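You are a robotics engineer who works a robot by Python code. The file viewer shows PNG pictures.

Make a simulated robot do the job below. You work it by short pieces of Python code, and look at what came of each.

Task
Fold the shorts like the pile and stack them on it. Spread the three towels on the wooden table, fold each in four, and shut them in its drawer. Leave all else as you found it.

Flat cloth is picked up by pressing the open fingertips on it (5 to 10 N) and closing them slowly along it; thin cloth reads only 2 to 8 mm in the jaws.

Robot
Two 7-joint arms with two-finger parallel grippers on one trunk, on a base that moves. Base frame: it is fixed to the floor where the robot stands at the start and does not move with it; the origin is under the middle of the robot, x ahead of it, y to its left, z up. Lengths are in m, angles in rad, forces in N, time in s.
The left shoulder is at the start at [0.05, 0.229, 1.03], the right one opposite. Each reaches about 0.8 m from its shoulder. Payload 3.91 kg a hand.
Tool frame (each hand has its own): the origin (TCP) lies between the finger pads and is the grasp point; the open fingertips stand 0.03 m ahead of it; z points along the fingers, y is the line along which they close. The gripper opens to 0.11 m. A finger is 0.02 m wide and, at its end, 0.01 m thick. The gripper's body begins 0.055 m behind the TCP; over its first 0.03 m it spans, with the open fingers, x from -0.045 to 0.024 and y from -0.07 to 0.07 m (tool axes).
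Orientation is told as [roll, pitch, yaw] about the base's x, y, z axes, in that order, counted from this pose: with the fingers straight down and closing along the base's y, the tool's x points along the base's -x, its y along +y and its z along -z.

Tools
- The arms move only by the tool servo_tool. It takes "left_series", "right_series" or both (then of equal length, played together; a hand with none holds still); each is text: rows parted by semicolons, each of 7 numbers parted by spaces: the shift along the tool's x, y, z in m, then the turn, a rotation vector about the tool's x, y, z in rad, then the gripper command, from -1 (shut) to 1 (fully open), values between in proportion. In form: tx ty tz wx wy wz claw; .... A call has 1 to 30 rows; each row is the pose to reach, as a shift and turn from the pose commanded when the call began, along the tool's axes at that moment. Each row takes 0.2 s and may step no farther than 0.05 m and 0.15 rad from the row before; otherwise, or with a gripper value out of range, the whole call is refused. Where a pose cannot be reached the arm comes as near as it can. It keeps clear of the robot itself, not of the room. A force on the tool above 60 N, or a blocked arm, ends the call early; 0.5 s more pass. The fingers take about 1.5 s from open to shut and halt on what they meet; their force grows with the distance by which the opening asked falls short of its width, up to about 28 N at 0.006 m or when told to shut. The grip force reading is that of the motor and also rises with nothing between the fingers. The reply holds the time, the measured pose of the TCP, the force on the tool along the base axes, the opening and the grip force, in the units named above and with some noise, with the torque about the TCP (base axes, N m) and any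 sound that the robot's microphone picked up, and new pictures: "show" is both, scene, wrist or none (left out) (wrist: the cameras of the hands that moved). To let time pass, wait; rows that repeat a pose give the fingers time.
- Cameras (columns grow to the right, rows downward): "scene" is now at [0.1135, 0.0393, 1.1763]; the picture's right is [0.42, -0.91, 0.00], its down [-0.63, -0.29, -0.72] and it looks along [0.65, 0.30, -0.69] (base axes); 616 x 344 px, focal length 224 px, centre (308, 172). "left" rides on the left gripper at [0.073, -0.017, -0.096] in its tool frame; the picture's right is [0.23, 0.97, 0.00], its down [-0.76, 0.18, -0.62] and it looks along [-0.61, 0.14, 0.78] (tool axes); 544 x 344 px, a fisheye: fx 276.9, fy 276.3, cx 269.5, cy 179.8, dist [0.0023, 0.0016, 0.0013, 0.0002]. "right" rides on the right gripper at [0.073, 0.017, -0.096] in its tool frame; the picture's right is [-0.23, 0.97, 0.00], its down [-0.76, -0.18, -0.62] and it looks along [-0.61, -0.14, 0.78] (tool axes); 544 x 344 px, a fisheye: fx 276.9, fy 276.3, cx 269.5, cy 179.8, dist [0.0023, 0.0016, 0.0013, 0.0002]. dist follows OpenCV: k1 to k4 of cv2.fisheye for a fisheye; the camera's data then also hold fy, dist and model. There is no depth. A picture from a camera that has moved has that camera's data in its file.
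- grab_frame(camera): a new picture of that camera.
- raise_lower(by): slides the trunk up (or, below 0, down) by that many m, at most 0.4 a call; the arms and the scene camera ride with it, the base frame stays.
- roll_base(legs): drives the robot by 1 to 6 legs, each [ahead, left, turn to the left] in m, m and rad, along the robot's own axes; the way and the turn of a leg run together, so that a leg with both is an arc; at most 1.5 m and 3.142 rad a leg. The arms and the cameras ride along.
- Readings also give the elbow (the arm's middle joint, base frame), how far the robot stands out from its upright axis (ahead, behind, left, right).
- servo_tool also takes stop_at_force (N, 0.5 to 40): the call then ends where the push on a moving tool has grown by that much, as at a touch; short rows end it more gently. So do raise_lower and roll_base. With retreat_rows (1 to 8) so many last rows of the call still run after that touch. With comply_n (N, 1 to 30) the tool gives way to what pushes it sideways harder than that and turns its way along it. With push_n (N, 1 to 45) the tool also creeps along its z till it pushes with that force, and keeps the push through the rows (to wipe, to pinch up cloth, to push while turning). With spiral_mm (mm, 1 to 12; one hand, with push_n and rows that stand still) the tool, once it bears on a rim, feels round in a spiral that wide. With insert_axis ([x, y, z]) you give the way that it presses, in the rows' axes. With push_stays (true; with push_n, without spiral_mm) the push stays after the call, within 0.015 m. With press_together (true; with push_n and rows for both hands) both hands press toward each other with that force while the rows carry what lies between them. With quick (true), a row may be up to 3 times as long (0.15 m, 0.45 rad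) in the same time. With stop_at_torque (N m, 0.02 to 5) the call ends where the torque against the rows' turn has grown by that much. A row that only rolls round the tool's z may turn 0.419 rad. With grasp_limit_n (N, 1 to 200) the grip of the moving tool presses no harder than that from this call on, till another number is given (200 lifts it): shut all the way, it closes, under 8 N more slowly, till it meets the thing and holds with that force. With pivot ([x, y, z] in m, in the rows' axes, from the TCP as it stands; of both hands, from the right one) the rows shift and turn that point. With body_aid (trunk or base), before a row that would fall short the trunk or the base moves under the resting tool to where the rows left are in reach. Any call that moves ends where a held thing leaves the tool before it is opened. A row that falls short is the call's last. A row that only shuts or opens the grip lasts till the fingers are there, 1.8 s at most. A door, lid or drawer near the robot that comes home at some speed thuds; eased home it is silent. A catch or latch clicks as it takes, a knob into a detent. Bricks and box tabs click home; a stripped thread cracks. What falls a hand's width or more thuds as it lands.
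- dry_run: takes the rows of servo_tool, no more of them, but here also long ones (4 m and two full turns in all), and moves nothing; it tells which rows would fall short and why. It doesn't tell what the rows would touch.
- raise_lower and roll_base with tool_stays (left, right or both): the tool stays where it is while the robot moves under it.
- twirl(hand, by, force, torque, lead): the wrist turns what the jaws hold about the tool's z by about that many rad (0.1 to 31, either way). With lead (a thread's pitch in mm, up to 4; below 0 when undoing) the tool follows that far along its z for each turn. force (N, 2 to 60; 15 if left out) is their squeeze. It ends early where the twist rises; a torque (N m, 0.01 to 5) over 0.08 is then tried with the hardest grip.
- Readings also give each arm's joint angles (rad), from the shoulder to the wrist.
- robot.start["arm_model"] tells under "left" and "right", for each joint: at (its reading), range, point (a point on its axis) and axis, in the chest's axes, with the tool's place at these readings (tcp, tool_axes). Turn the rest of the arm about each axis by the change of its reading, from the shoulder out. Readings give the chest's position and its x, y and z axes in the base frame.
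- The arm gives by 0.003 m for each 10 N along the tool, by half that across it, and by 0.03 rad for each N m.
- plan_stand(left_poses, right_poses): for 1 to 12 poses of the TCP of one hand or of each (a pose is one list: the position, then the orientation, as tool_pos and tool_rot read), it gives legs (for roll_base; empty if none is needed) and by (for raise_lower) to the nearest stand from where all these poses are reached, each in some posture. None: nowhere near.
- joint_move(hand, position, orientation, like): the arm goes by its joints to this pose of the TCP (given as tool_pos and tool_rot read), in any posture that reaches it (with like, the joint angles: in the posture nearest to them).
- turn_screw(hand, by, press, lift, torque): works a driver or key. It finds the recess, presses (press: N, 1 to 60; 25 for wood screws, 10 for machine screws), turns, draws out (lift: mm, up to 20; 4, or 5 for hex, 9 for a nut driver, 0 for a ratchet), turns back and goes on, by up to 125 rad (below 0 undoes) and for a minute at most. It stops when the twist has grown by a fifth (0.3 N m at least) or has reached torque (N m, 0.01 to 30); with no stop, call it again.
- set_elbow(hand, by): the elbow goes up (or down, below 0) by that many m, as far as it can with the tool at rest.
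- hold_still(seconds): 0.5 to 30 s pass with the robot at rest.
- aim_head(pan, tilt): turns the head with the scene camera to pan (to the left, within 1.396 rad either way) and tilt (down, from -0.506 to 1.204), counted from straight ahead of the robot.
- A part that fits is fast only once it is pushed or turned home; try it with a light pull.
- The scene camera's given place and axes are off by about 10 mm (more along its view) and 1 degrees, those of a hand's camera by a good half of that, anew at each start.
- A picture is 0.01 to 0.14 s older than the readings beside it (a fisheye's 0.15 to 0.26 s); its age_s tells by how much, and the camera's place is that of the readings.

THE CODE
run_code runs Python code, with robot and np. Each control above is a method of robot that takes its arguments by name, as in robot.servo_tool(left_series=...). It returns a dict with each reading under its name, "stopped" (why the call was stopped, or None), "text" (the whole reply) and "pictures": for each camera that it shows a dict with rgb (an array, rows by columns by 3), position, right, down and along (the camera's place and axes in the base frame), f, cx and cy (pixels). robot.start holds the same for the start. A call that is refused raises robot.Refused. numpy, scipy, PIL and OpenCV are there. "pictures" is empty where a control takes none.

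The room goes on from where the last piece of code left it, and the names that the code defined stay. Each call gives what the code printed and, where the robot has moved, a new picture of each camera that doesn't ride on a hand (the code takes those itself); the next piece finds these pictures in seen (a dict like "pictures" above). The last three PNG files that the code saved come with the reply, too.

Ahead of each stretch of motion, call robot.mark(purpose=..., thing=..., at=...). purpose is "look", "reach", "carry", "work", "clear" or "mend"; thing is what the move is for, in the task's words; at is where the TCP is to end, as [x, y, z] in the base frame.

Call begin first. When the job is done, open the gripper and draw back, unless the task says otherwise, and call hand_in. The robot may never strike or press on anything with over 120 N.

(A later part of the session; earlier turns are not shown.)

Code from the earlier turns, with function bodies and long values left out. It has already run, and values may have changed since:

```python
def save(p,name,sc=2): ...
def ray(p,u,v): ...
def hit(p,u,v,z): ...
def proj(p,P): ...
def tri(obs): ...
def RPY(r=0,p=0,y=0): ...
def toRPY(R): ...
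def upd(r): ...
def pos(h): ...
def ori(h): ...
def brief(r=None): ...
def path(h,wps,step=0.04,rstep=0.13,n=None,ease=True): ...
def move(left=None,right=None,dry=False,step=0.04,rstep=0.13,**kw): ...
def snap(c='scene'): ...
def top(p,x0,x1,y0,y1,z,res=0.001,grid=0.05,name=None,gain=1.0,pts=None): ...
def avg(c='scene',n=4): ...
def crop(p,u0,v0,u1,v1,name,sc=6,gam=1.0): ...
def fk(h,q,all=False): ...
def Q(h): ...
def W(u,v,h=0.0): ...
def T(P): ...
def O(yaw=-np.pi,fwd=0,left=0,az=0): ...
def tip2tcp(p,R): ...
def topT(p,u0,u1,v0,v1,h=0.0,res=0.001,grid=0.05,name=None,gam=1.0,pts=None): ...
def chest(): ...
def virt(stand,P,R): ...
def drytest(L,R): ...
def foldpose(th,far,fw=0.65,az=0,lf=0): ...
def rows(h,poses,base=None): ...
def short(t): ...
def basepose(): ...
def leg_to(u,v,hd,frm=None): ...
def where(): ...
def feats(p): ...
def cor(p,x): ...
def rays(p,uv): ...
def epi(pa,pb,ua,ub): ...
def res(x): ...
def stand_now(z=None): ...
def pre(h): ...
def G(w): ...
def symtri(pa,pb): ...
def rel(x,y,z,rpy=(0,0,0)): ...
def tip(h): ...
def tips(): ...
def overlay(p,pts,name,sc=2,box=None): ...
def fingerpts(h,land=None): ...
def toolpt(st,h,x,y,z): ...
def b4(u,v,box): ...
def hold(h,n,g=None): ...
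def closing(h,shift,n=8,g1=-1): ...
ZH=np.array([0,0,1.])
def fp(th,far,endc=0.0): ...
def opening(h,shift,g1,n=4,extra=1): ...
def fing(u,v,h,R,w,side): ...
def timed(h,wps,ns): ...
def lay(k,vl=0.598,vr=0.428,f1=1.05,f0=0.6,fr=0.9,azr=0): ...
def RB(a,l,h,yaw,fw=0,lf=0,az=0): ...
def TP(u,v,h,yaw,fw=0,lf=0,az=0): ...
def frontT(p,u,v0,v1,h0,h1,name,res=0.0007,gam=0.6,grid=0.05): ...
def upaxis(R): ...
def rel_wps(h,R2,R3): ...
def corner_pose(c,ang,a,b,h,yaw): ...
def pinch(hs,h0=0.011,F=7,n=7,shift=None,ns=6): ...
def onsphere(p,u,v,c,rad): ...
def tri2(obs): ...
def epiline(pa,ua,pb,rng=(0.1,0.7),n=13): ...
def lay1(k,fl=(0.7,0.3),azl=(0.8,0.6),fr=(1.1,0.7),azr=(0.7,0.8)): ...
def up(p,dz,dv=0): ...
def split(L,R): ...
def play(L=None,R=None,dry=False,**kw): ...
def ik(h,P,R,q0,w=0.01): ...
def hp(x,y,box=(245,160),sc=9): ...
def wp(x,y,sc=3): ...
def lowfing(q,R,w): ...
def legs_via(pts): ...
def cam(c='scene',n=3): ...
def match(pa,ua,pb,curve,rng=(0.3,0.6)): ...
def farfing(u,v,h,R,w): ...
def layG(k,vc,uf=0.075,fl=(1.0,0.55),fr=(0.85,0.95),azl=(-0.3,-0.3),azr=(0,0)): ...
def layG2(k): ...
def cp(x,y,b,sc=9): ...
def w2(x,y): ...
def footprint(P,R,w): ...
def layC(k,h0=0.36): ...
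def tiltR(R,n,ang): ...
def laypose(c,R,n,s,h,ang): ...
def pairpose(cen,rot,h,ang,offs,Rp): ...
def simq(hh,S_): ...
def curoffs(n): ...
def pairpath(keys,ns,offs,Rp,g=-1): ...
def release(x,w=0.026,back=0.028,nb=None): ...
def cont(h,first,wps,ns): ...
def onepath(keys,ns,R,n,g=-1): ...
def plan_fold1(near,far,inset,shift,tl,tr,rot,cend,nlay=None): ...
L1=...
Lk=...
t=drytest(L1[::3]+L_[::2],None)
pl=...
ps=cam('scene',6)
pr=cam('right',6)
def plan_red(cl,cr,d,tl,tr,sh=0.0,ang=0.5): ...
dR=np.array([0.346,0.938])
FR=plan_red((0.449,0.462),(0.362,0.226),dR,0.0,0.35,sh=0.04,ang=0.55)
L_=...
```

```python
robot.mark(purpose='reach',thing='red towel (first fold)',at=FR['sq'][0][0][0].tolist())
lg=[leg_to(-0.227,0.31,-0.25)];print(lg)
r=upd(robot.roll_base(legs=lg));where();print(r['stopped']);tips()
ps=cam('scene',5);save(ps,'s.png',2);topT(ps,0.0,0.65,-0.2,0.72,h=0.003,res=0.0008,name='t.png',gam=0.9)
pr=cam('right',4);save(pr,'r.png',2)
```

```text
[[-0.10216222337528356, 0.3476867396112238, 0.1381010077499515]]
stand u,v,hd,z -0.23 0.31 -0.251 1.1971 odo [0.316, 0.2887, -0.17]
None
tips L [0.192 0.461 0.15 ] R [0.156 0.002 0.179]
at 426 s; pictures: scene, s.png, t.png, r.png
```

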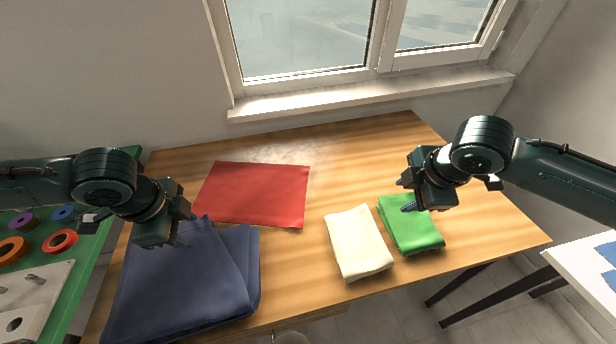

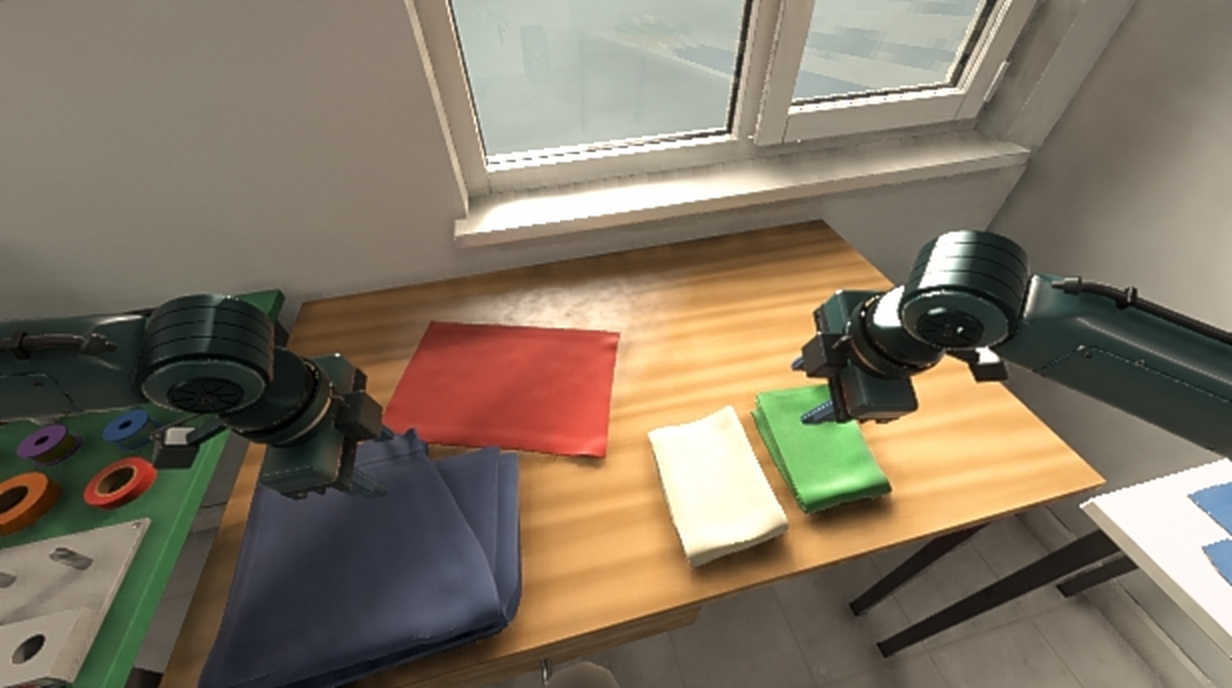

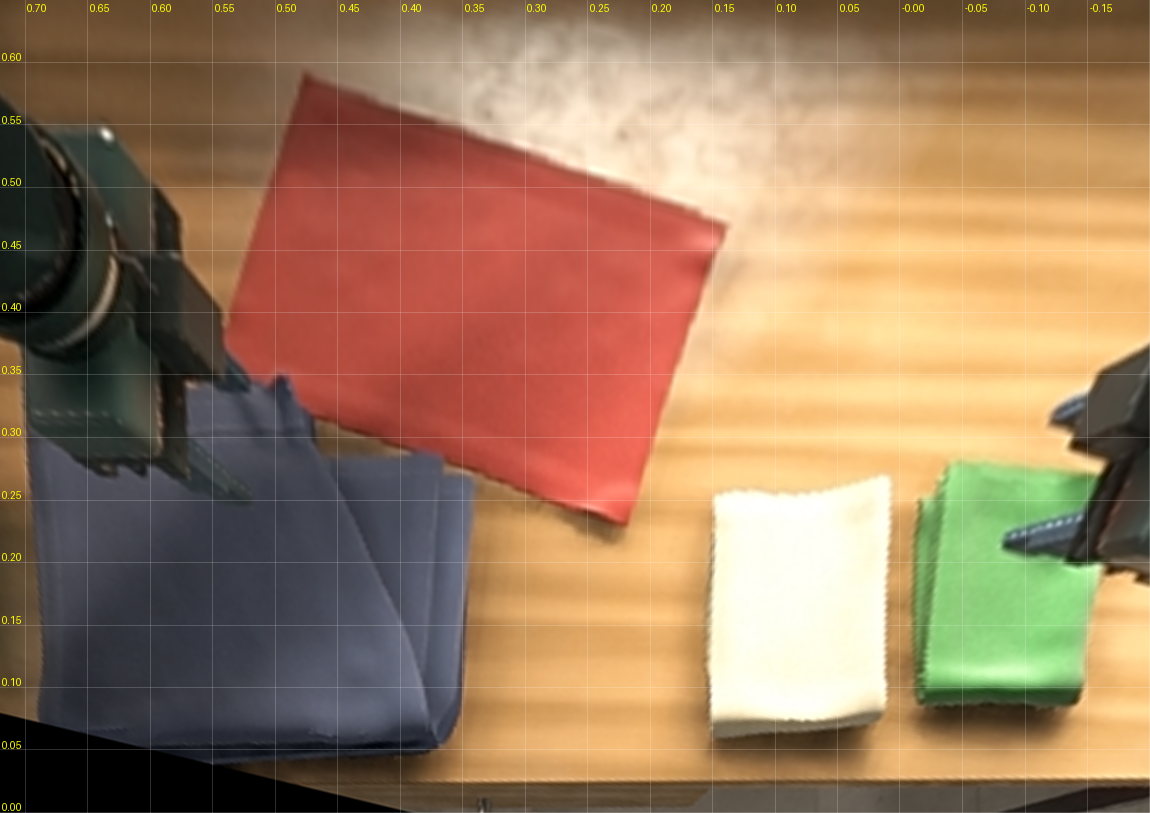

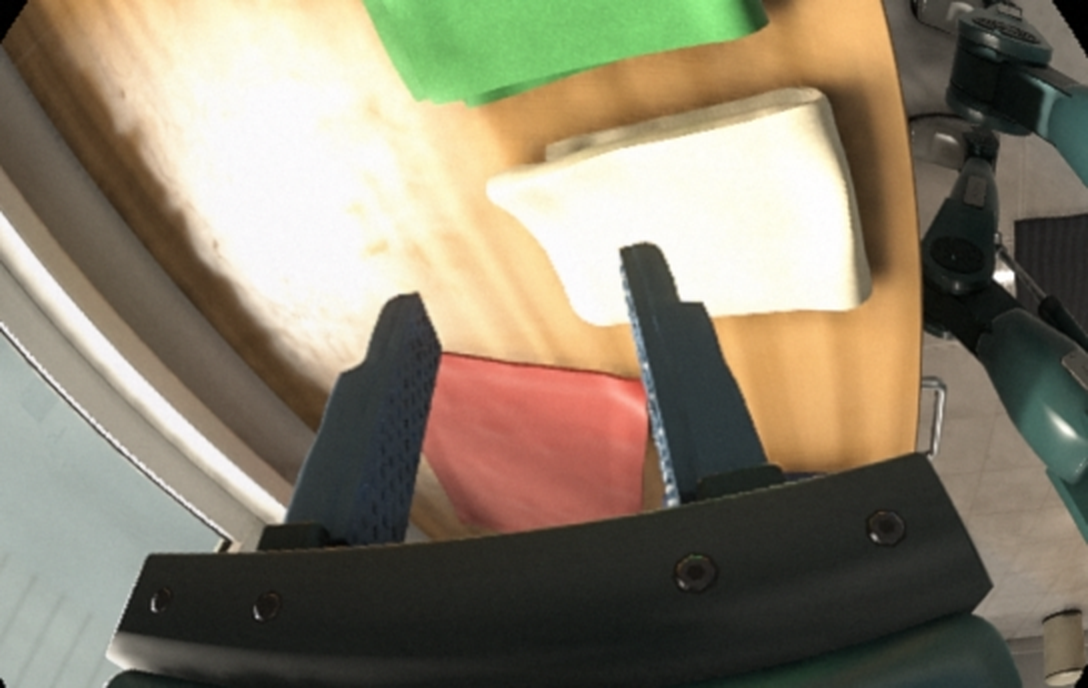

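```python
dR=np.array([0.121,0.3365]);dR/=np.linalg.norm(dR)
FR=plan_red((0.455,0.465),(0.368,0.222),dR,0.0,0.35,sh=0.04,ang=0.55)
a,b=pairpose(FR['cen'],0,0.112,0,FR['offs'],FR['Rp'])
Lw=[(*a,G(0.05))];Rw=[(*b,G(0.05))]
t=move(Lw,Rw,dry=True)
if 'every row' in str(t):
    r=move(Lw,Rw);brief();tips()
    r=upd(robot.raise_lower(by=-0.062));brief();tips()
    pl=cam('left');pr=cam('right')
    topT(pl,0.25,0.65,0.3,0.62,h=0.003,res=0.0005,name='t1.png',gam=0.8,pts=[tip('left')]);topT(pr,0.18,0.55,0.1,0.4,h=0.003,res=0.0005,name='t2.png',gam=1.0,pts=[tip('right')])
```

```text
dry: every row is in reach
t 428.2 stopped None base [0.3159, 0.289, -0.17] chestz 1.1956
  left [0.9855, 0.4995, 0.902] [-0.002, -0.003, -1.838] F [-1.3, -2.0, -1.7] w 0.0505 gf 0.1 elb [0.706, 0.5741, 1.171]
  right [0.9145, 0.2412, 0.9005] [0.0, -0.347, 1.304] F [-1.1, 0.7, 0.2] w 0.0502 gf 0.0 elb [0.6202, 0.0648, 1.0989]
  >> ["left joints allow a turn about the tool's z of: [1.396, -4.538]", "right joints allow a turn about the tool's z of: [4.014, -2.094]", 'stops so far: 1']
tips L [0.455 0.465 0.112] R [0.367 0.223 0.112]
t 429.5 stopped None base [0.3159, 0.289, -0.17] chestz 1.1357
  left [0.9855, 0.5002, 0.8406] [0.0, -0.002, -1.836] F [-1.3, -2.1, -2.1] w 0.0505 gf 0.0 elb [0.706, 0.5741, 1.1111]
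  right [0.9151, 0.2411, 0.8394] [-0.003, -0.349, 1.304] F [-0.6, 0.6, 0.0] w 0.0502 gf 0.0 elb [0.62, 0.0649, 1.0401]
  >> ['stops so far: 1']
tips L [0.455 0.466 0.051] R [0.368 0.223 0.051]
at 430 s; pictures: scene, t1.png, t2.png
```

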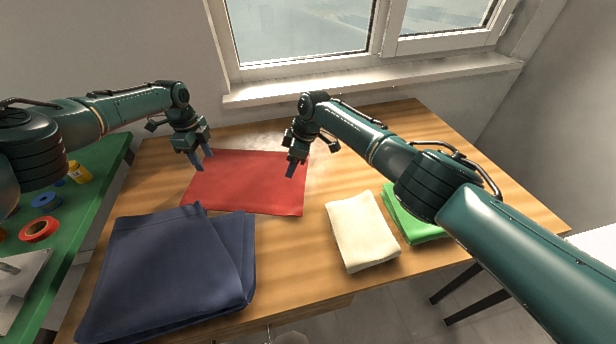

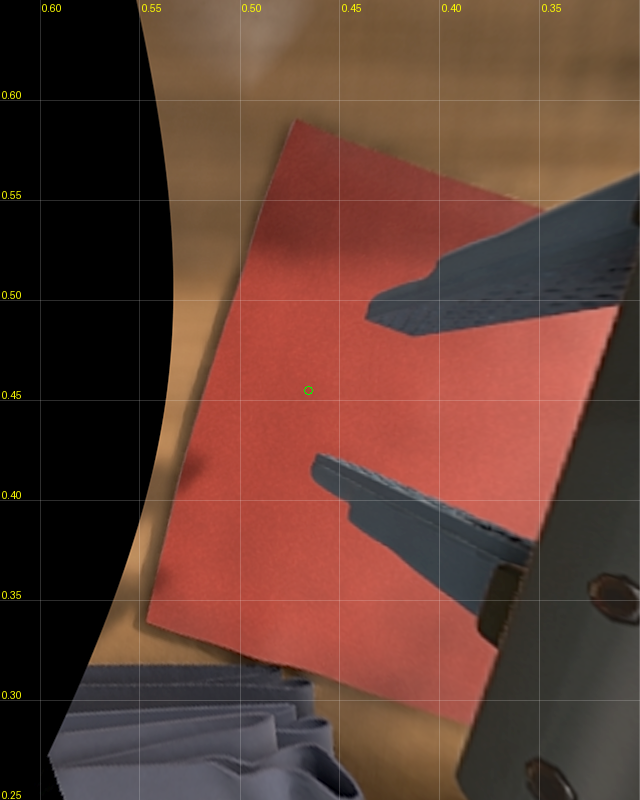

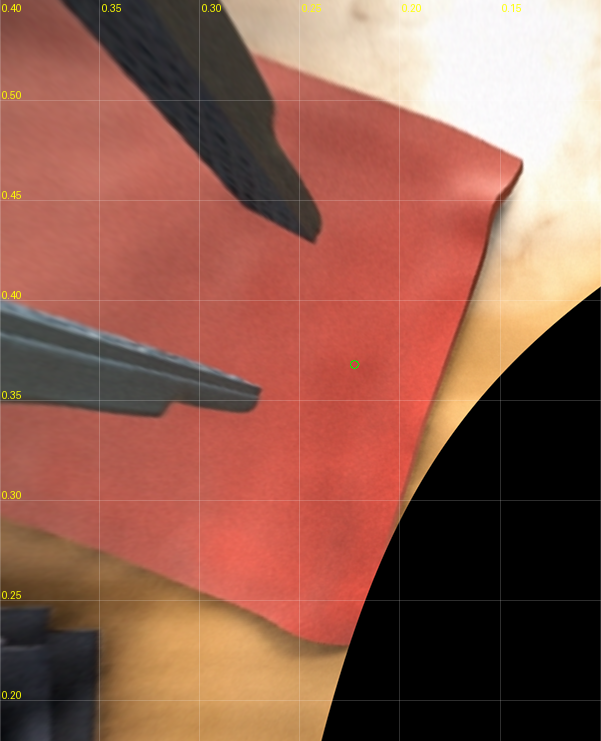

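```python
cL=np.array([0.4545,0.4655]);cR=np.array([0.371,0.222]);n_=FR['offs'][2];cen=(cL+cR)/2;offs=[cL-cen,cR-cen,n_]
a,b=pairpose(cen,0,0.012,0,offs,FR['Rp'])
robot.mark(purpose='work',thing='red towel (first fold)',at=a[0].tolist())
r=move([(a[0]+ZH*-0.002,a[1],G(0.05))],[(*b,G(0.05))],step=0.025);tips()
r=pinch(['left','right'],h0=0.011,F=7,n=7,ns=4)
pl=cam('left');pr=cam('right')
topT(pl,0.25,0.65,0.3,0.62,h=0.003,res=0.0005,name='t1.png',gam=0.8,pts=[tip('left')]);topT(pr,0.18,0.55,0.1,0.4,h=0.003,res=0.0005,name='t2.png',gam=1.0,pts=[tip('right')])
```

```text
tips L [0.454 0.464 0.009] R [0.371 0.222 0.011]
t 432.0 stopped None base [0.3159, 0.2889, -0.17] chestz 1.136
  left [0.9854, 0.4986, 0.7949] [0.003, 0.0, -1.836] F [-1.9, -2.1, 1.5] w 0.0505 gf 0.0 elb [0.705, 0.5531, 1.0778]
  right [0.9187, 0.2416, 0.7965] [-0.004, -0.349, 1.304] F [-0.4, -0.6, 5.0] w 0.0502 gf 0.0 elb [0.6181, 0.112, 1.0491]
  >> ['right hand out of reach, approached as far as the arm can: row 2 (row 2: the arm is stretched; short by 0.0 m and 0.0 rad)', "left joints allow a turn about the tool's z of: [1.396, -4.538]", "right joints allow a turn about the tool's z of: [0.0, 0.0]", 'stops so far: 1']
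tips L [0.455 0.464 0.005] R [0.371 0.223 0.008]
at 432 s; pictures: scene, t1.png, t2.png
```

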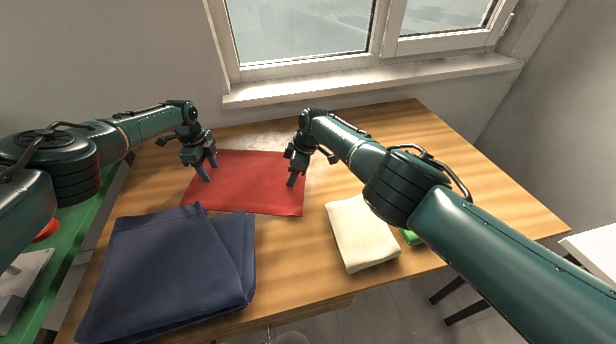

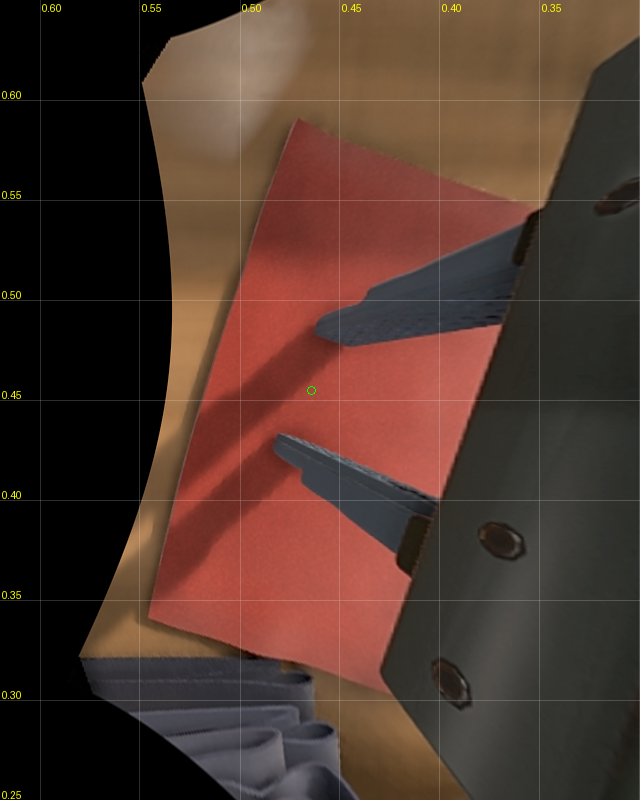

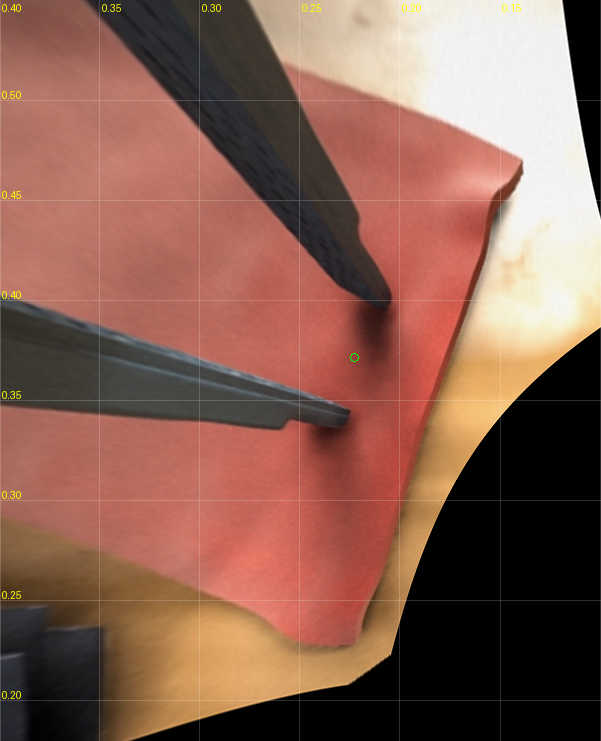

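```python
r=upd(robot.raise_lower(by=-0.06,tool_stays='both'));brief();tips()
print(Q('left'),Q('right'))
if not r['stopped']:
    r=pinch(['left','right'],h0=0.011,F=7,n=7,ns=3)
    pl=cam('left');pr=cam('right')
    topT(pl,0.25,0.65,0.3,0.62,h=0.003,res=0.0005,name='t1.png',gam=0.8,pts=[tip('left')]);topT(pr,0.18,0.55,0.1,0.4,h=0.003,res=0.0005,name='t2.png',gam=1.0,pts=[tip('right')])
```

```text
t 434.7 stopped None base [0.3159, 0.289, -0.17] chestz 1.0765
  left [0.9849, 0.4987, 0.7944] [0.002, -0.002, -1.834] F [-1.2, -1.6, 1.0] w 0.0505 gf 0.0 elb [0.705, 0.5791, 1.059]
  right [0.9192, 0.2428, 0.7971] [0.0, -0.351, 1.304] F [-1.5, -0.5, 4.2] w 0.0502 gf 0.1 elb [0.6229, 0.0699, 0.991]
  >> ['stops so far: 1']
tips L [0.454 0.464 0.004] R [0.372 0.224 0.009]
[ 1.534  0.461 -1.958  0.668  1.876 -1.297 -1.492] [ 1.253 -0.15  -1.061  0.531  1.211 -1.337 -0.908]
t 442.1 stopped None base [0.3159, 0.289, -0.17] chestz 1.0767
  left [0.9844, 0.498, 0.7936] [0.009, -0.003, -1.836] F [-3.0, -2.1, 6.9] w 0.0063 gf 10.0 elb [0.7049, 0.5801, 1.0579]
  right [0.9186, 0.2443, 0.7971] [-0.003, -0.358, 1.305] F [-3.2, 0.5, 7.3] w 0.005 gf 28.4 elb [0.623, 0.07, 0.99]
  >> ["left joints allow a turn about the tool's z of: [1.396, -4.538]", "right joints allow a turn about the tool's z of: [4.014, -2.094]", 'stops so far: 1']
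tips L [0.454 0.463 0.004] R [0.371 0.226 0.009]
at 442 s; pictures: scene, t1.png, t2.png
```

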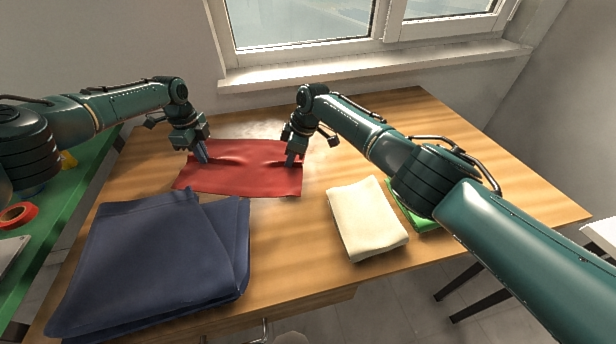

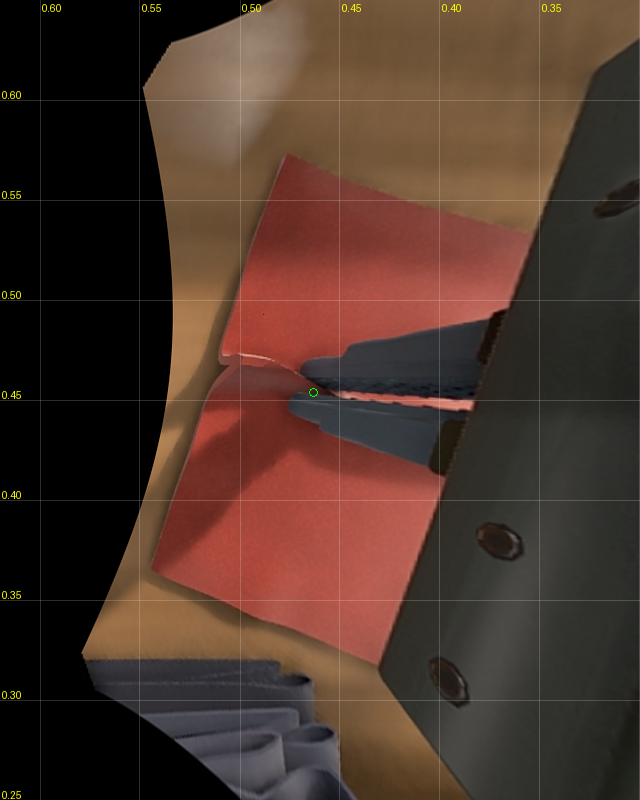

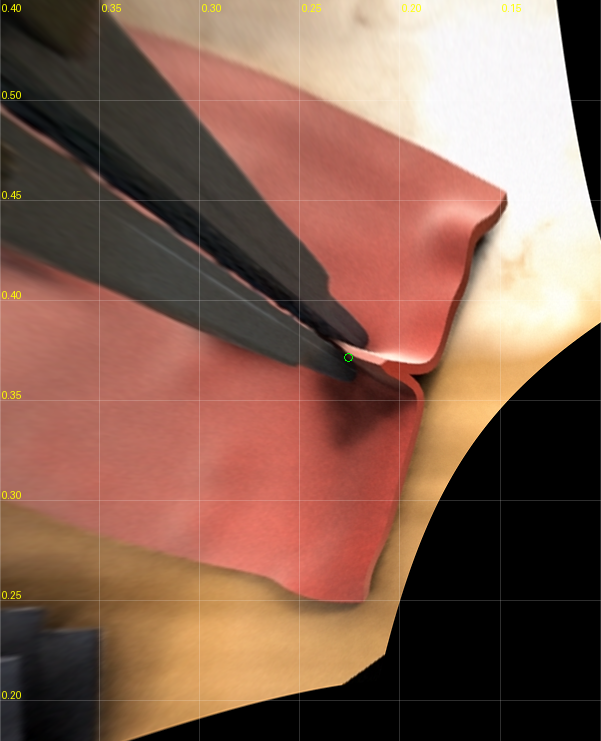

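```python
cen,offs,Rp=curoffs(n_);ce=cen-0.095*dR-0.002*n_;nl=n_;st0=ce-0.124*nl;ang=0.6
L1,R1_=pairpath([(cen,0,0.007,0),(cen,0,0.012,0),(cen,0,0.105,0.1),((cen+st0)/2,0,0.145,0.3),(st0,0,0.14,0.45)],[1,5,3,4],offs,Rp)
Lk,Rk=pairpath([(st0,0,0.14,0.45),(ce-0.103*nl,0,0.112,0.45),(ce-0.052*nl,0,0.062,0.52),(ce,0,0.018,ang)],[2,4,5],offs,Rp)
mid_=ce-0.052*nl;azs=np.arctan2(-nl[1],-nl[0]);print(mid_,azs)
L_=cont('left',Lk,release(Lk[-1])+[(*TP(0.41,0.36,0.10,-2.0,0.35,0,azs),G(0.04)),(*TP(mid_[0]-0.01,mid_[1]+0.02,0.10,-2.85,0.3,0,azs),G(0.06)),(*TP(mid_[0],mid_[1],0.06,-np.pi,0.25,0,azs),G(0.06))],[2,2,2,4,5,3])
R_=cont('right',Rk,release(Rk[-1])+[(*TP(0.29,0.11,0.11,np.pi/2,0.5,0.3,azs),G(0.04)),(*TP(0.22,-0.02,0.16,np.pi/2,0.4,0.15,azs),G(0.05)),(*TP(0.21,-0.04,0.17,np.pi/2,0.35,0.1,azs),G(0.05))],[2,2,2,4,5,3])
t=play(L1+Lk,R1_+Rk,dry=True);t2=drytest([L1[-1]]+L_[::2]+[(*TP(mid_[0],mid_[1],0.0,-np.pi,0.25,0,azs),0)],[R1_[-1]]+R_[::2]+[R_[-1]]);print(short(t2))
if 'every row' in str(t) and 'every row' in t2:
    robot.mark(purpose='work',thing='red towel (first fold)',at=Lk[-1][0].tolist())
    r=play(L1,R1_);brief();tips()
    if min(r['left_grip_width'],r['right_grip_width'])>0.002 and not r['stopped']:
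        p0=cam('scene',1);save(p0,'s0.png',2)
        r=play(Lk,Rk);brief();tips()
        robot.mark(purpose='clear',thing='red towel (first fold)',at=L_[-1][0].tolist())
        r=play(L_[len(Lk):],R_[len(Rk):]);brief();tips()
        pl=cam('left');topT(pl,0.22,0.6,0.0,0.5,h=0.007,res=0.0006,name='t.png',gam=0.9,pts=[tip('left')])
        ps=cam('scene');topT(ps,0.22,0.6,0.0,0.5,h=0.007,res=0.0006,name='t2.png',gam=0.9,pts=[tip('left')])
```

```text
[0.431 0.237] -0.34518721770830335
dry: every row is in reach
every row is in reach
t 445.2 stopped None base [0.3159, 0.289, -0.17] chestz 1.0756
  left [1.0704, 0.3764, 0.9192] [0.45, -0.002, -1.841] F [-1.2, -1.8, -1.6] w 0.0043 gf 27.8 elb [0.713, 0.5139, 1.099]
  right [1.0054, 0.1219, 0.9192] [-0.471, -0.318, 1.468] F [-0.6, 0.6, -0.3] w 0.004 gf 27.7 elb [0.6269, 0.0012, 1.0331]
  >> ["left joints allow a turn about the tool's z of: [1.571, -4.363]", "right joints allow a turn about the tool's z of: [4.189, -1.92]", 'stops so far: 1']
tips L [0.542 0.331 0.132] R [0.46  0.093 0.134]
t 448.5 stopped None base [0.316, 0.289, -0.17] chestz 1.0748
  left [0.9442, 0.4102, 0.8026] [0.607, -0.002, -1.835] F [-0.9, -2.1, -1.1] w 0.004 gf 27.8 elb [0.678, 0.6511, 1.097]
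  right [0.8801, 0.1569, 0.8015] [-0.635, -0.293, 1.508] F [-0.2, 0.3, 0.1] w 0.004 gf 28.1 elb [0.5519, -0.091, 0.9221]
  >> ["left joints allow a turn about the tool's z of: [2.793, -5.061]", "right joints allow a turn about the tool's z of: [3.665, -3.491]", 'stops so far: 1']
tips L [0.422 0.374 0.018] R [0.341 0.136 0.018]
t 453.2 stopped None base [0.3159, 0.289, -0.17] chestz 1.0753
  left [0.9734, 0.2724, 0.8489] [-0.002, 0.255, 2.874] F [-1.6, -2.5, -2.0] w 0.0597 gf 0.0 elb [0.7121, 0.4859, 1.096]
  right [0.7714, -0.0239, 0.9584] [-0.351, -0.099, 1.326] F [-0.6, 0.7, -0.7] w 0.0502 gf 0.0 elb [0.4912, -0.1989, 1.014]
  >> ["left joints allow a turn about the tool's z of: [0.349, -5.585]", "right joints allow a turn about the tool's z of: [3.665, -2.443]", 'stops so far: 1']
tips L [0.432 0.237 0.06 ] R [ 0.211 -0.04   0.17 ]
at 453 s; pictures: scene, s0.png, t.png, t2.png
```

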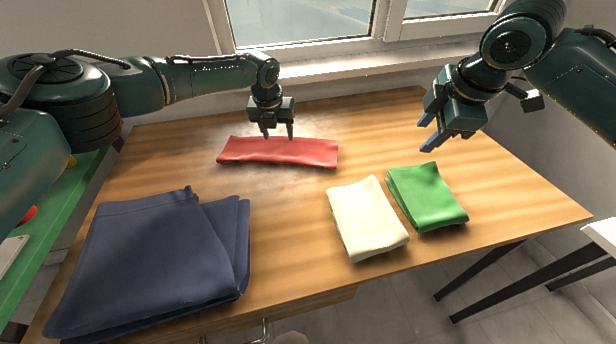

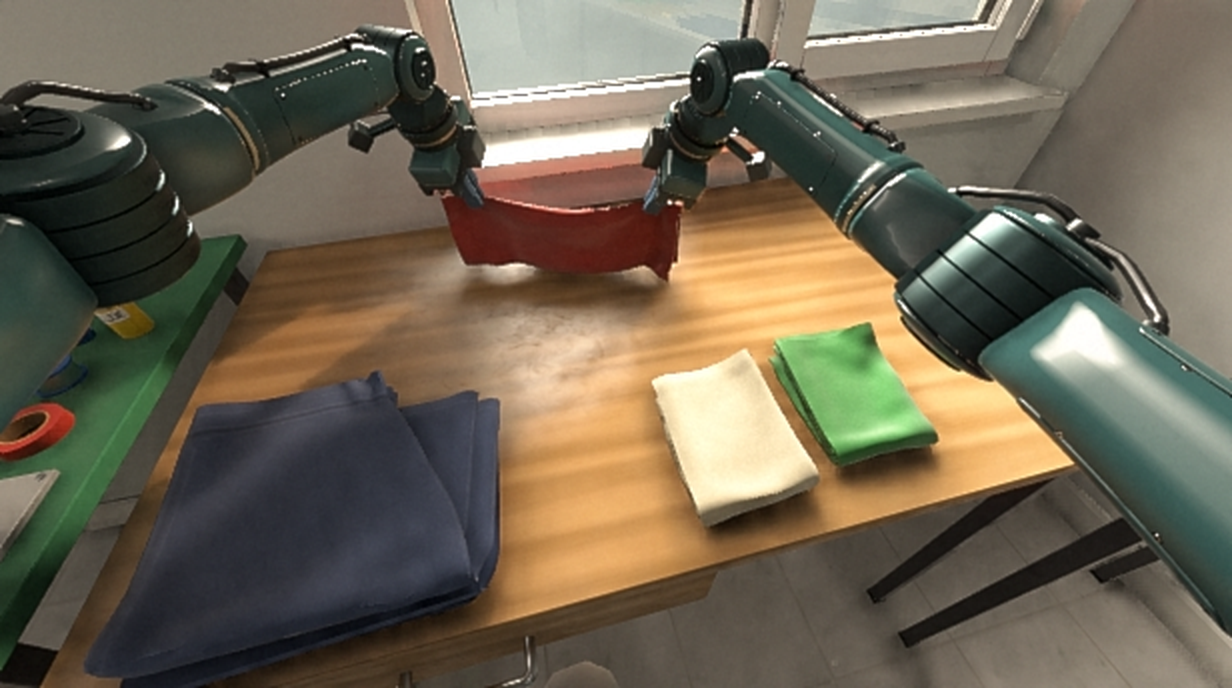

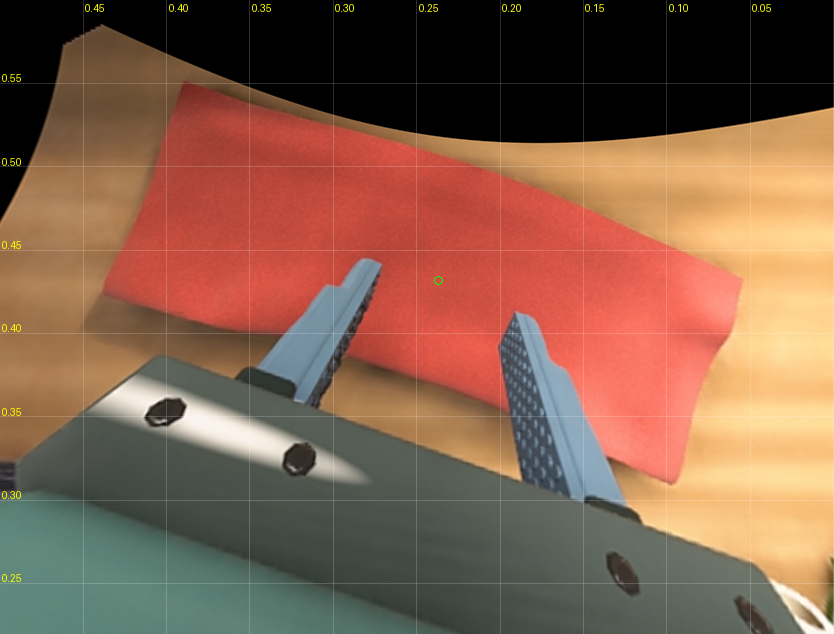

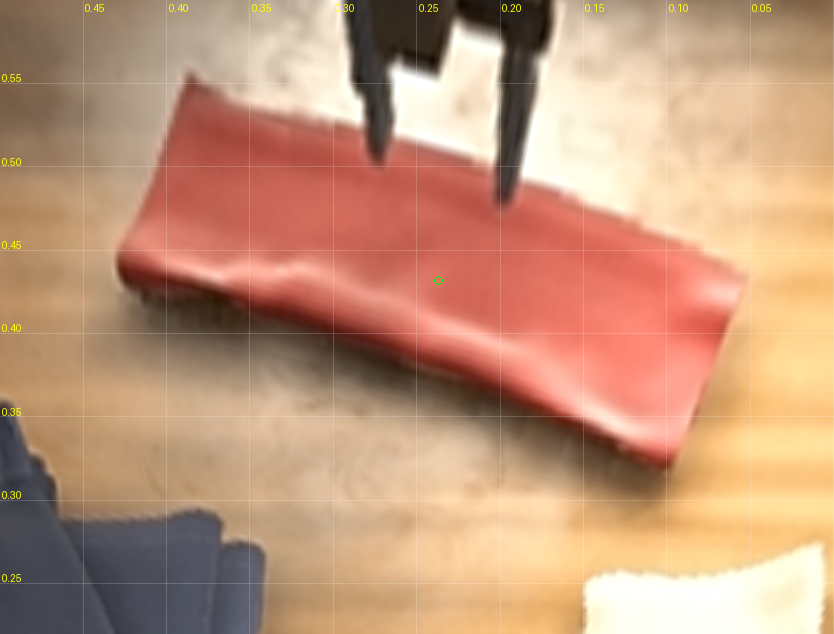

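```python
c2=np.array([0.436,0.227]);azs=-0.337
P_,Rm=TP(c2[0],c2[1],0.015,-np.pi,0.25,0,azs)
R2=Rm;n2=np.array([-np.sin(azs),np.cos(azs)]);ro=np.pi/2-azs;vv=0.252
Lk=onepath([((0.293,vv),ro,0.195,0.05),((0.285,vv),ro,0.166,0.1),((0.237,vv),ro,0.135,0.25),((0.167,vv),ro,0.074,0.55),((0.11,vv),ro,0.025,0.8)],[2,3,5,5],R2,n2)
L_=cont('left',Lk,release(Lk[-1],w=0.038,back=0.033)+[(*TP(0.125,0.26,0.11,-np.pi/2,0.35,0.1,0),G(0.04)),(*TP(0.2,0.36,0.16,-np.pi/2-0.2,0.15,0,0),G(0.05))],[2,2,2,4,5])
t=drytest([(P_,Rm,0),(P_-0.02*Rm[:,2],Rm,0),(P_+ZH*0.15,Rm,0)]+L_[::2],None);print(short(t))
if 'every row' in t:
    robot.mark(purpose='work',thing='red towel (second fold)',at=P_.tolist())
    r=move([(P_+ZH*0.018,Rm,G(0.06)),(P_,Rm,G(0.06))],step=0.025);tips()
    r=pinch(['left'],h0=0.012,F=8,n=8,ns=4)
    pl=cam('left');save(pl,'l.png',2);topT(pl,0.22,0.6,0.0,0.5,h=0.007,res=0.0006,name='t.png',gam=0.9,pts=[tip('left')])
```

```text
every row is in reach
tips L [0.436 0.226 0.016] R [ 0.211 -0.04   0.17 ]
t 457.3 stopped None base [0.3159, 0.289, -0.17] chestz 1.0752
  left [0.9835, 0.2625, 0.7975] [-0.004, 0.251, 2.885] F [-1.8, 0.6, 7.7] w 0.0116 gf 28.0 elb [0.7079, 0.4529, 1.0528]
  right [0.7711, -0.0237, 0.9595] [-0.351, -0.099, 1.326] F [-0.7, 0.5, -0.4] w 0.0502 gf 0.0 elb [0.4912, -0.1989, 1.014]
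  >> ["left joints allow a turn about the tool's z of: [0.349, -5.585]", 'stops so far: 1']
tips L [0.441 0.227 0.008] R [ 0.21  -0.04   0.171]
at 457 s; pictures: scene, l.png, t.png
```

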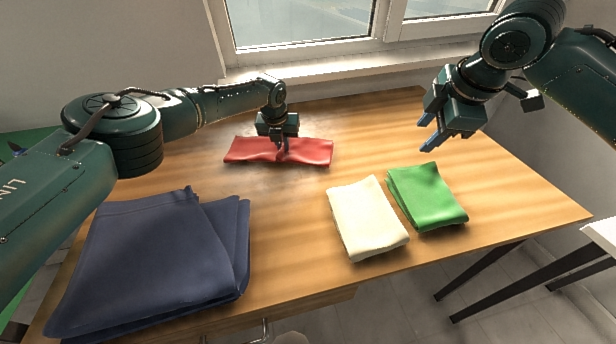

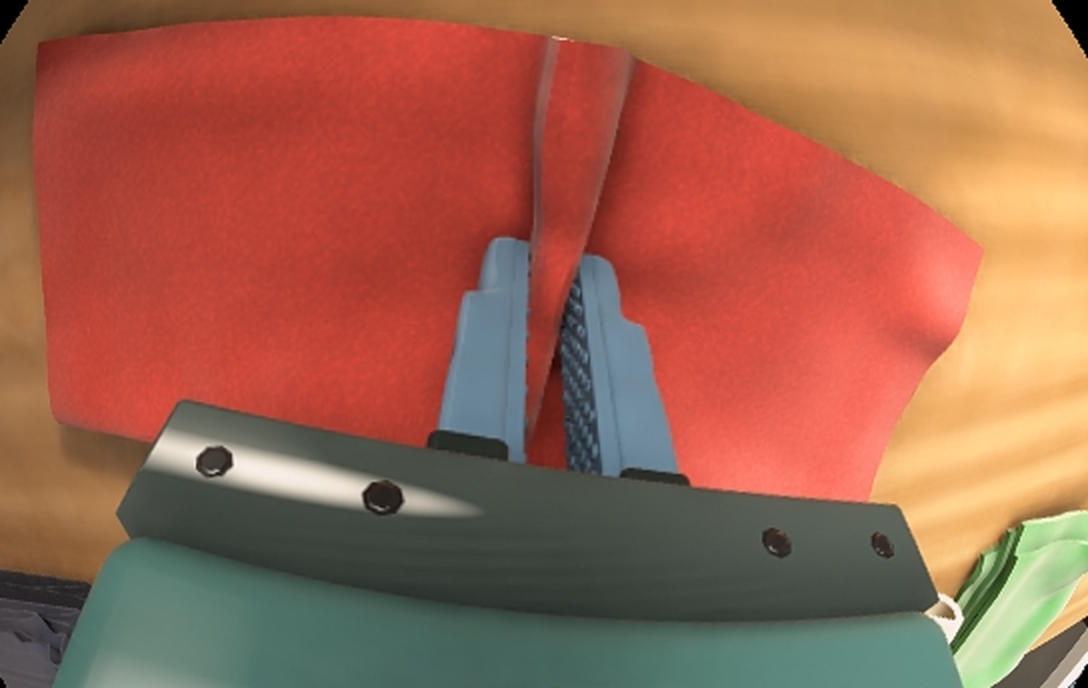

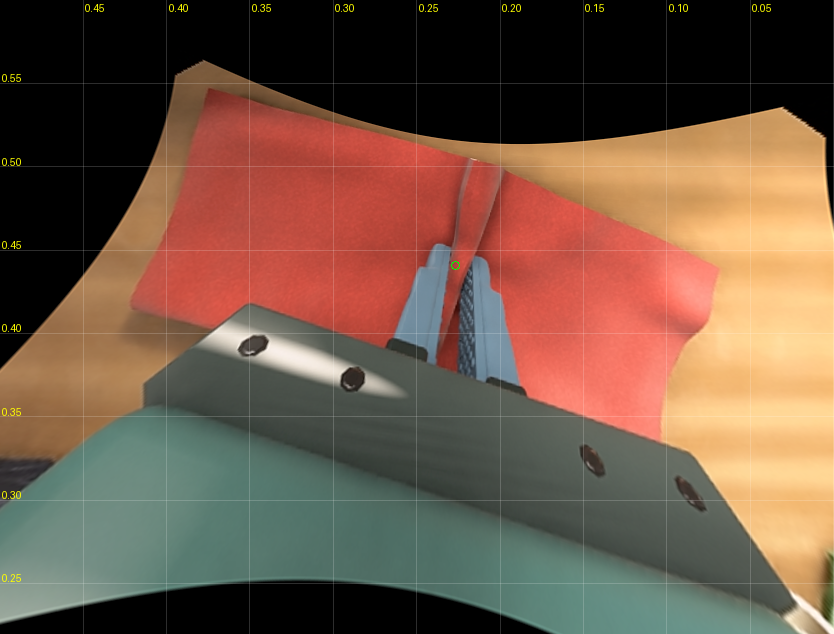

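```python
c2=tip('left')[:2]
L1=onepath([(c2,0,0.008,0),(c2,0,0.014,0),(c2-[0.01,0],0,0.16,0),((0.37,0.24),ro*0.45,0.21,0),((0.293,vv),ro,0.2,0.05)],[1,6,7,9],R2,n2)
t=play(L1,dry=True)
if 'every row' in str(t):
    robot.mark(purpose='work',thing='red towel (second fold)',at=Lk[-1][0].tolist())
    r=play(L1);brief();tips()
    ps=cam('scene',1);save(ps,'s.png',2);pl=cam('left',1);save(pl,'l.png',2);pr=cam('right',1);save(pr,'r.png',2)
```

```text
dry: every row is in reach
t 462.5 stopped None base [0.316, 0.289, -0.17] chestz 1.0761
  left [0.8393, 0.2669, 0.9831] [0.046, 0.246, -1.48] F [-0.7, -2.0, -2.0] w 0.0089 gf 20.5 elb [0.683, 0.4773, 1.2071]
  right [0.7718, -0.0238, 0.9587] [-0.351, -0.099, 1.326] F [-0.7, 0.7, -0.4] w 0.0502 gf 0.1 elb [0.4908, -0.199, 1.0151]
  >> ["left joints allow a turn about the tool's z of: [2.618, -3.491]", 'stops so far: 1']
tips L [0.292 0.252 0.194] R [ 0.211 -0.04   0.171]
at 464 s; pictures: scene, s.png, l.png, r.png
```

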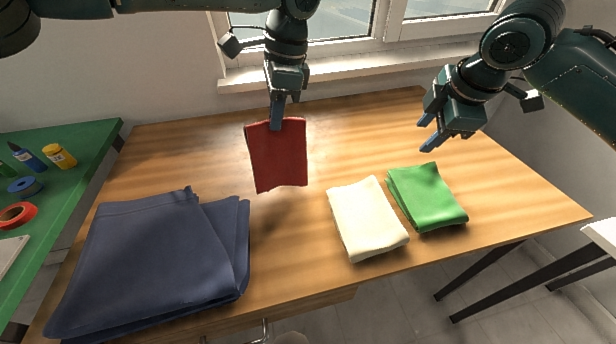

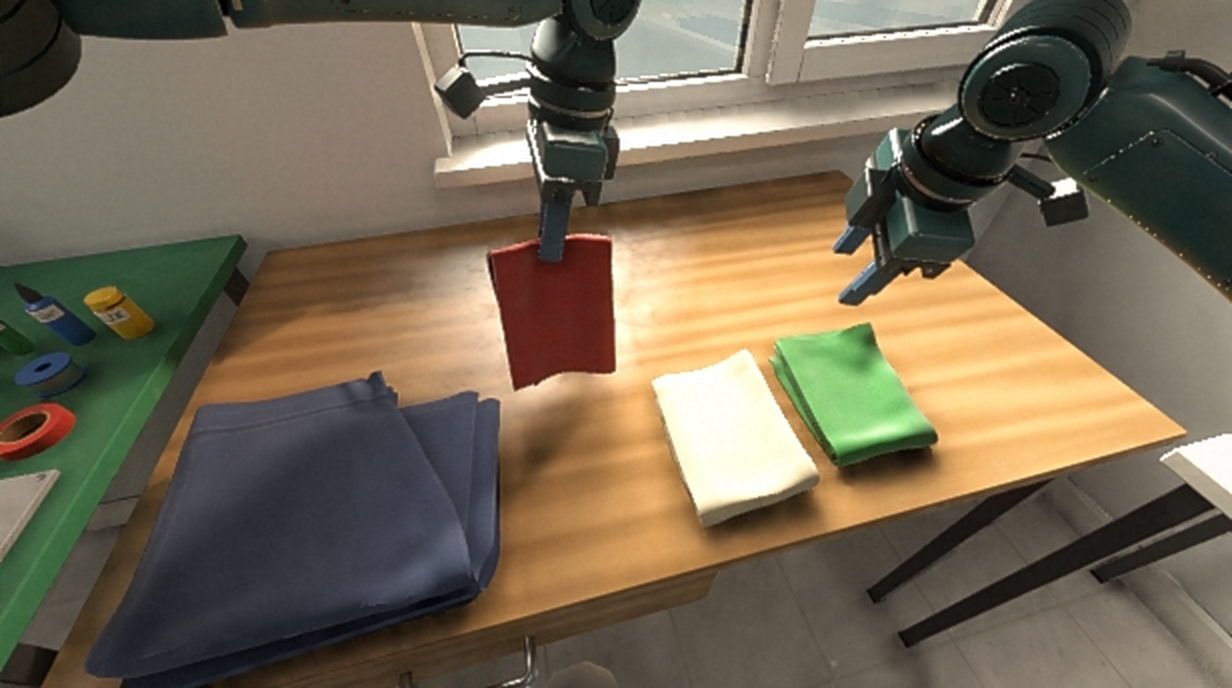

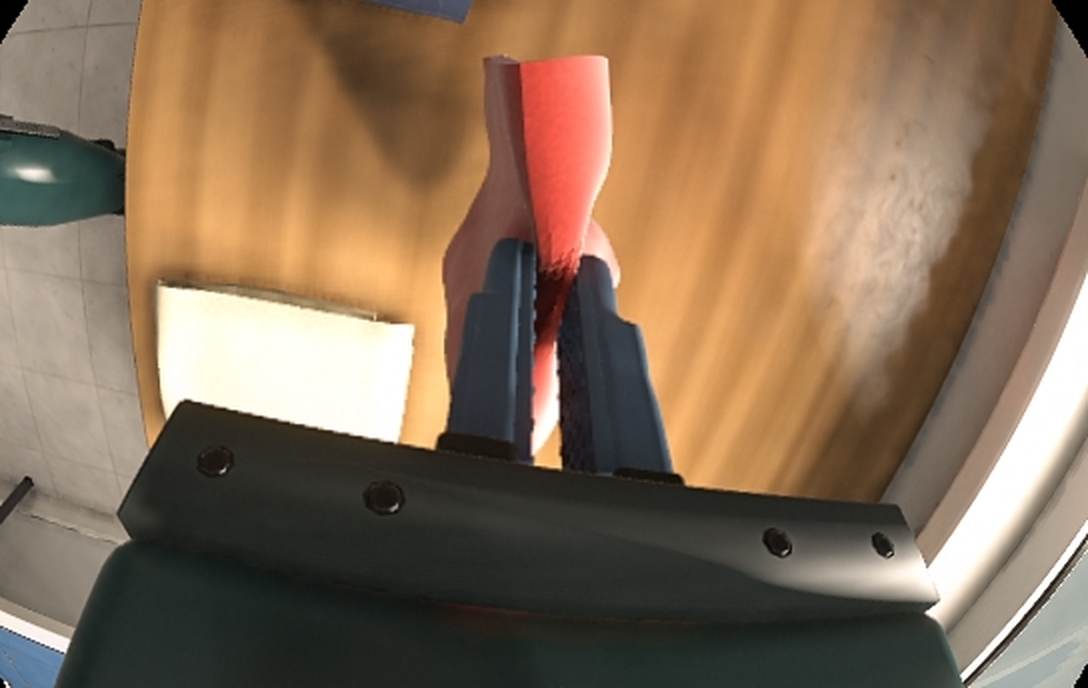

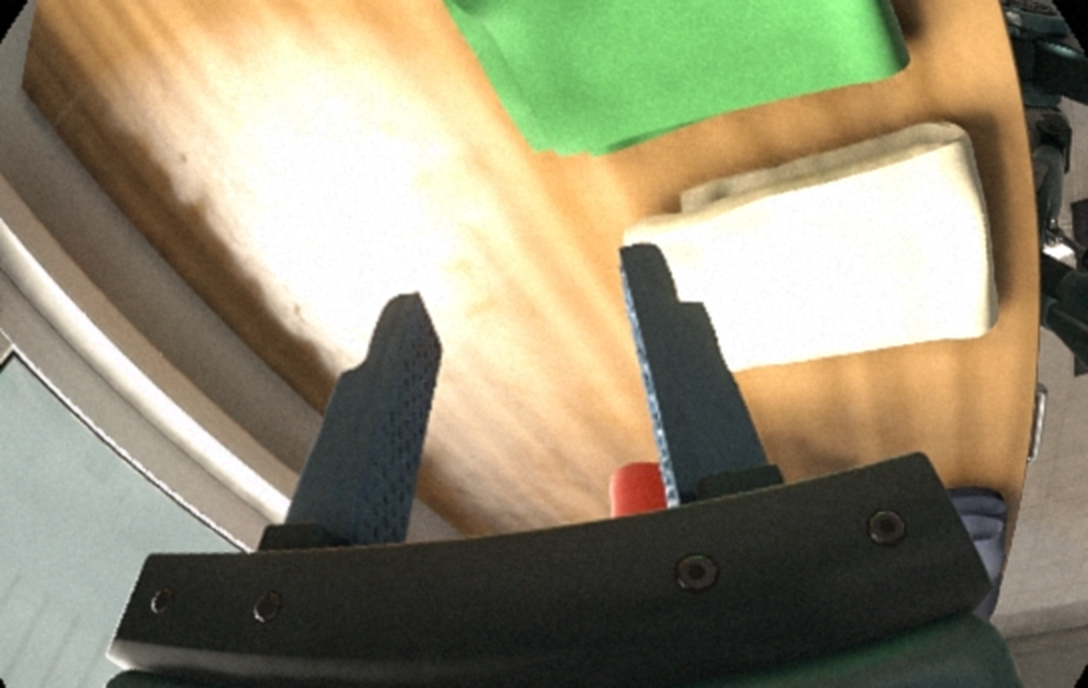

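```python
Lk=onepath([((0.293,vv),ro,0.2,0.05),((0.29,0.25),ro,0.17,0.1),((0.24,0.248),ro,0.138,0.25),((0.168,0.248),ro,0.075,0.55),((0.11,0.248),ro,0.025,0.8)],[2,3,5,5],R2,n2)
L_=cont('left',Lk,release(Lk[-1],w=0.038,back=0.033)+[(*TP(0.125,0.26,0.11,-np.pi/2,0.35,0.1,0),G(0.04)),(*TP(0.2,0.36,0.16,-np.pi/2-0.2,0.15,0,0),G(0.05))],[2,2,2,4,5])
t=play(L_,dry=True)
if 'every row' in str(t):
    r=play(Lk);brief();tips()
    robot.mark(purpose='clear',thing='red towel',at=L_[-1][0].tolist())
    r=play(L_[len(Lk):]);brief();tips()
    pl=cam('left',5);save(pl,'l.png',2);topT(pl,0.0,0.34,0.0,0.4,h=0.008,res=0.0005,name='t.png',gam=1.0,grid=0.02)
    ps=cam('scene',5);save(ps,'s.png',2)
```

```text
dry: every row is in reach
t 468.6 stopped None base [0.3159, 0.289, -0.17] chestz 1.0752
  left [0.639, 0.2474, 0.8052] [0.817, 0.176, -1.316] F [-0.5, -1.8, -0.4] w 0.0089 gf 20.8 elb [0.673, 0.361, 1.1201]
  right [0.7719, -0.0237, 0.9589] [-0.351, -0.099, 1.326] F [-0.8, 0.8, -0.5] w 0.0502 gf 0.1 elb [0.4911, -0.1991, 1.0139]
  >> ["left joints allow a turn about the tool's z of: [4.014, -1.92]", 'stops so far: 1']
tips L [0.11  0.248 0.025] R [ 0.211 -0.04   0.171]
t 472.0 stopped None base [0.3159, 0.289, -0.17] chestz 1.0748
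  left [0.7355, 0.3747, 0.9492] [0.145, 0.028, -1.691] F [-0.9, -2.0, -1.4] w 0.0498 gf 0.1 elb [0.6559, 0.669, 1.1571]
  right [0.7717, -0.0242, 0.9585] [-0.351, -0.099, 1.326] F [-0.5, 0.5, -0.2] w 0.0502 gf 0.1 elb [0.4911, -0.1991, 1.0139]
  >> ["left joints allow a turn about the tool's z of: [2.793, -3.142]", 'stops so far: 1']
tips L [0.2  0.36 0.16] R [ 0.211 -0.041  0.17 ]
at 472 s; pictures: scene, l.png, t.png, s.png
```

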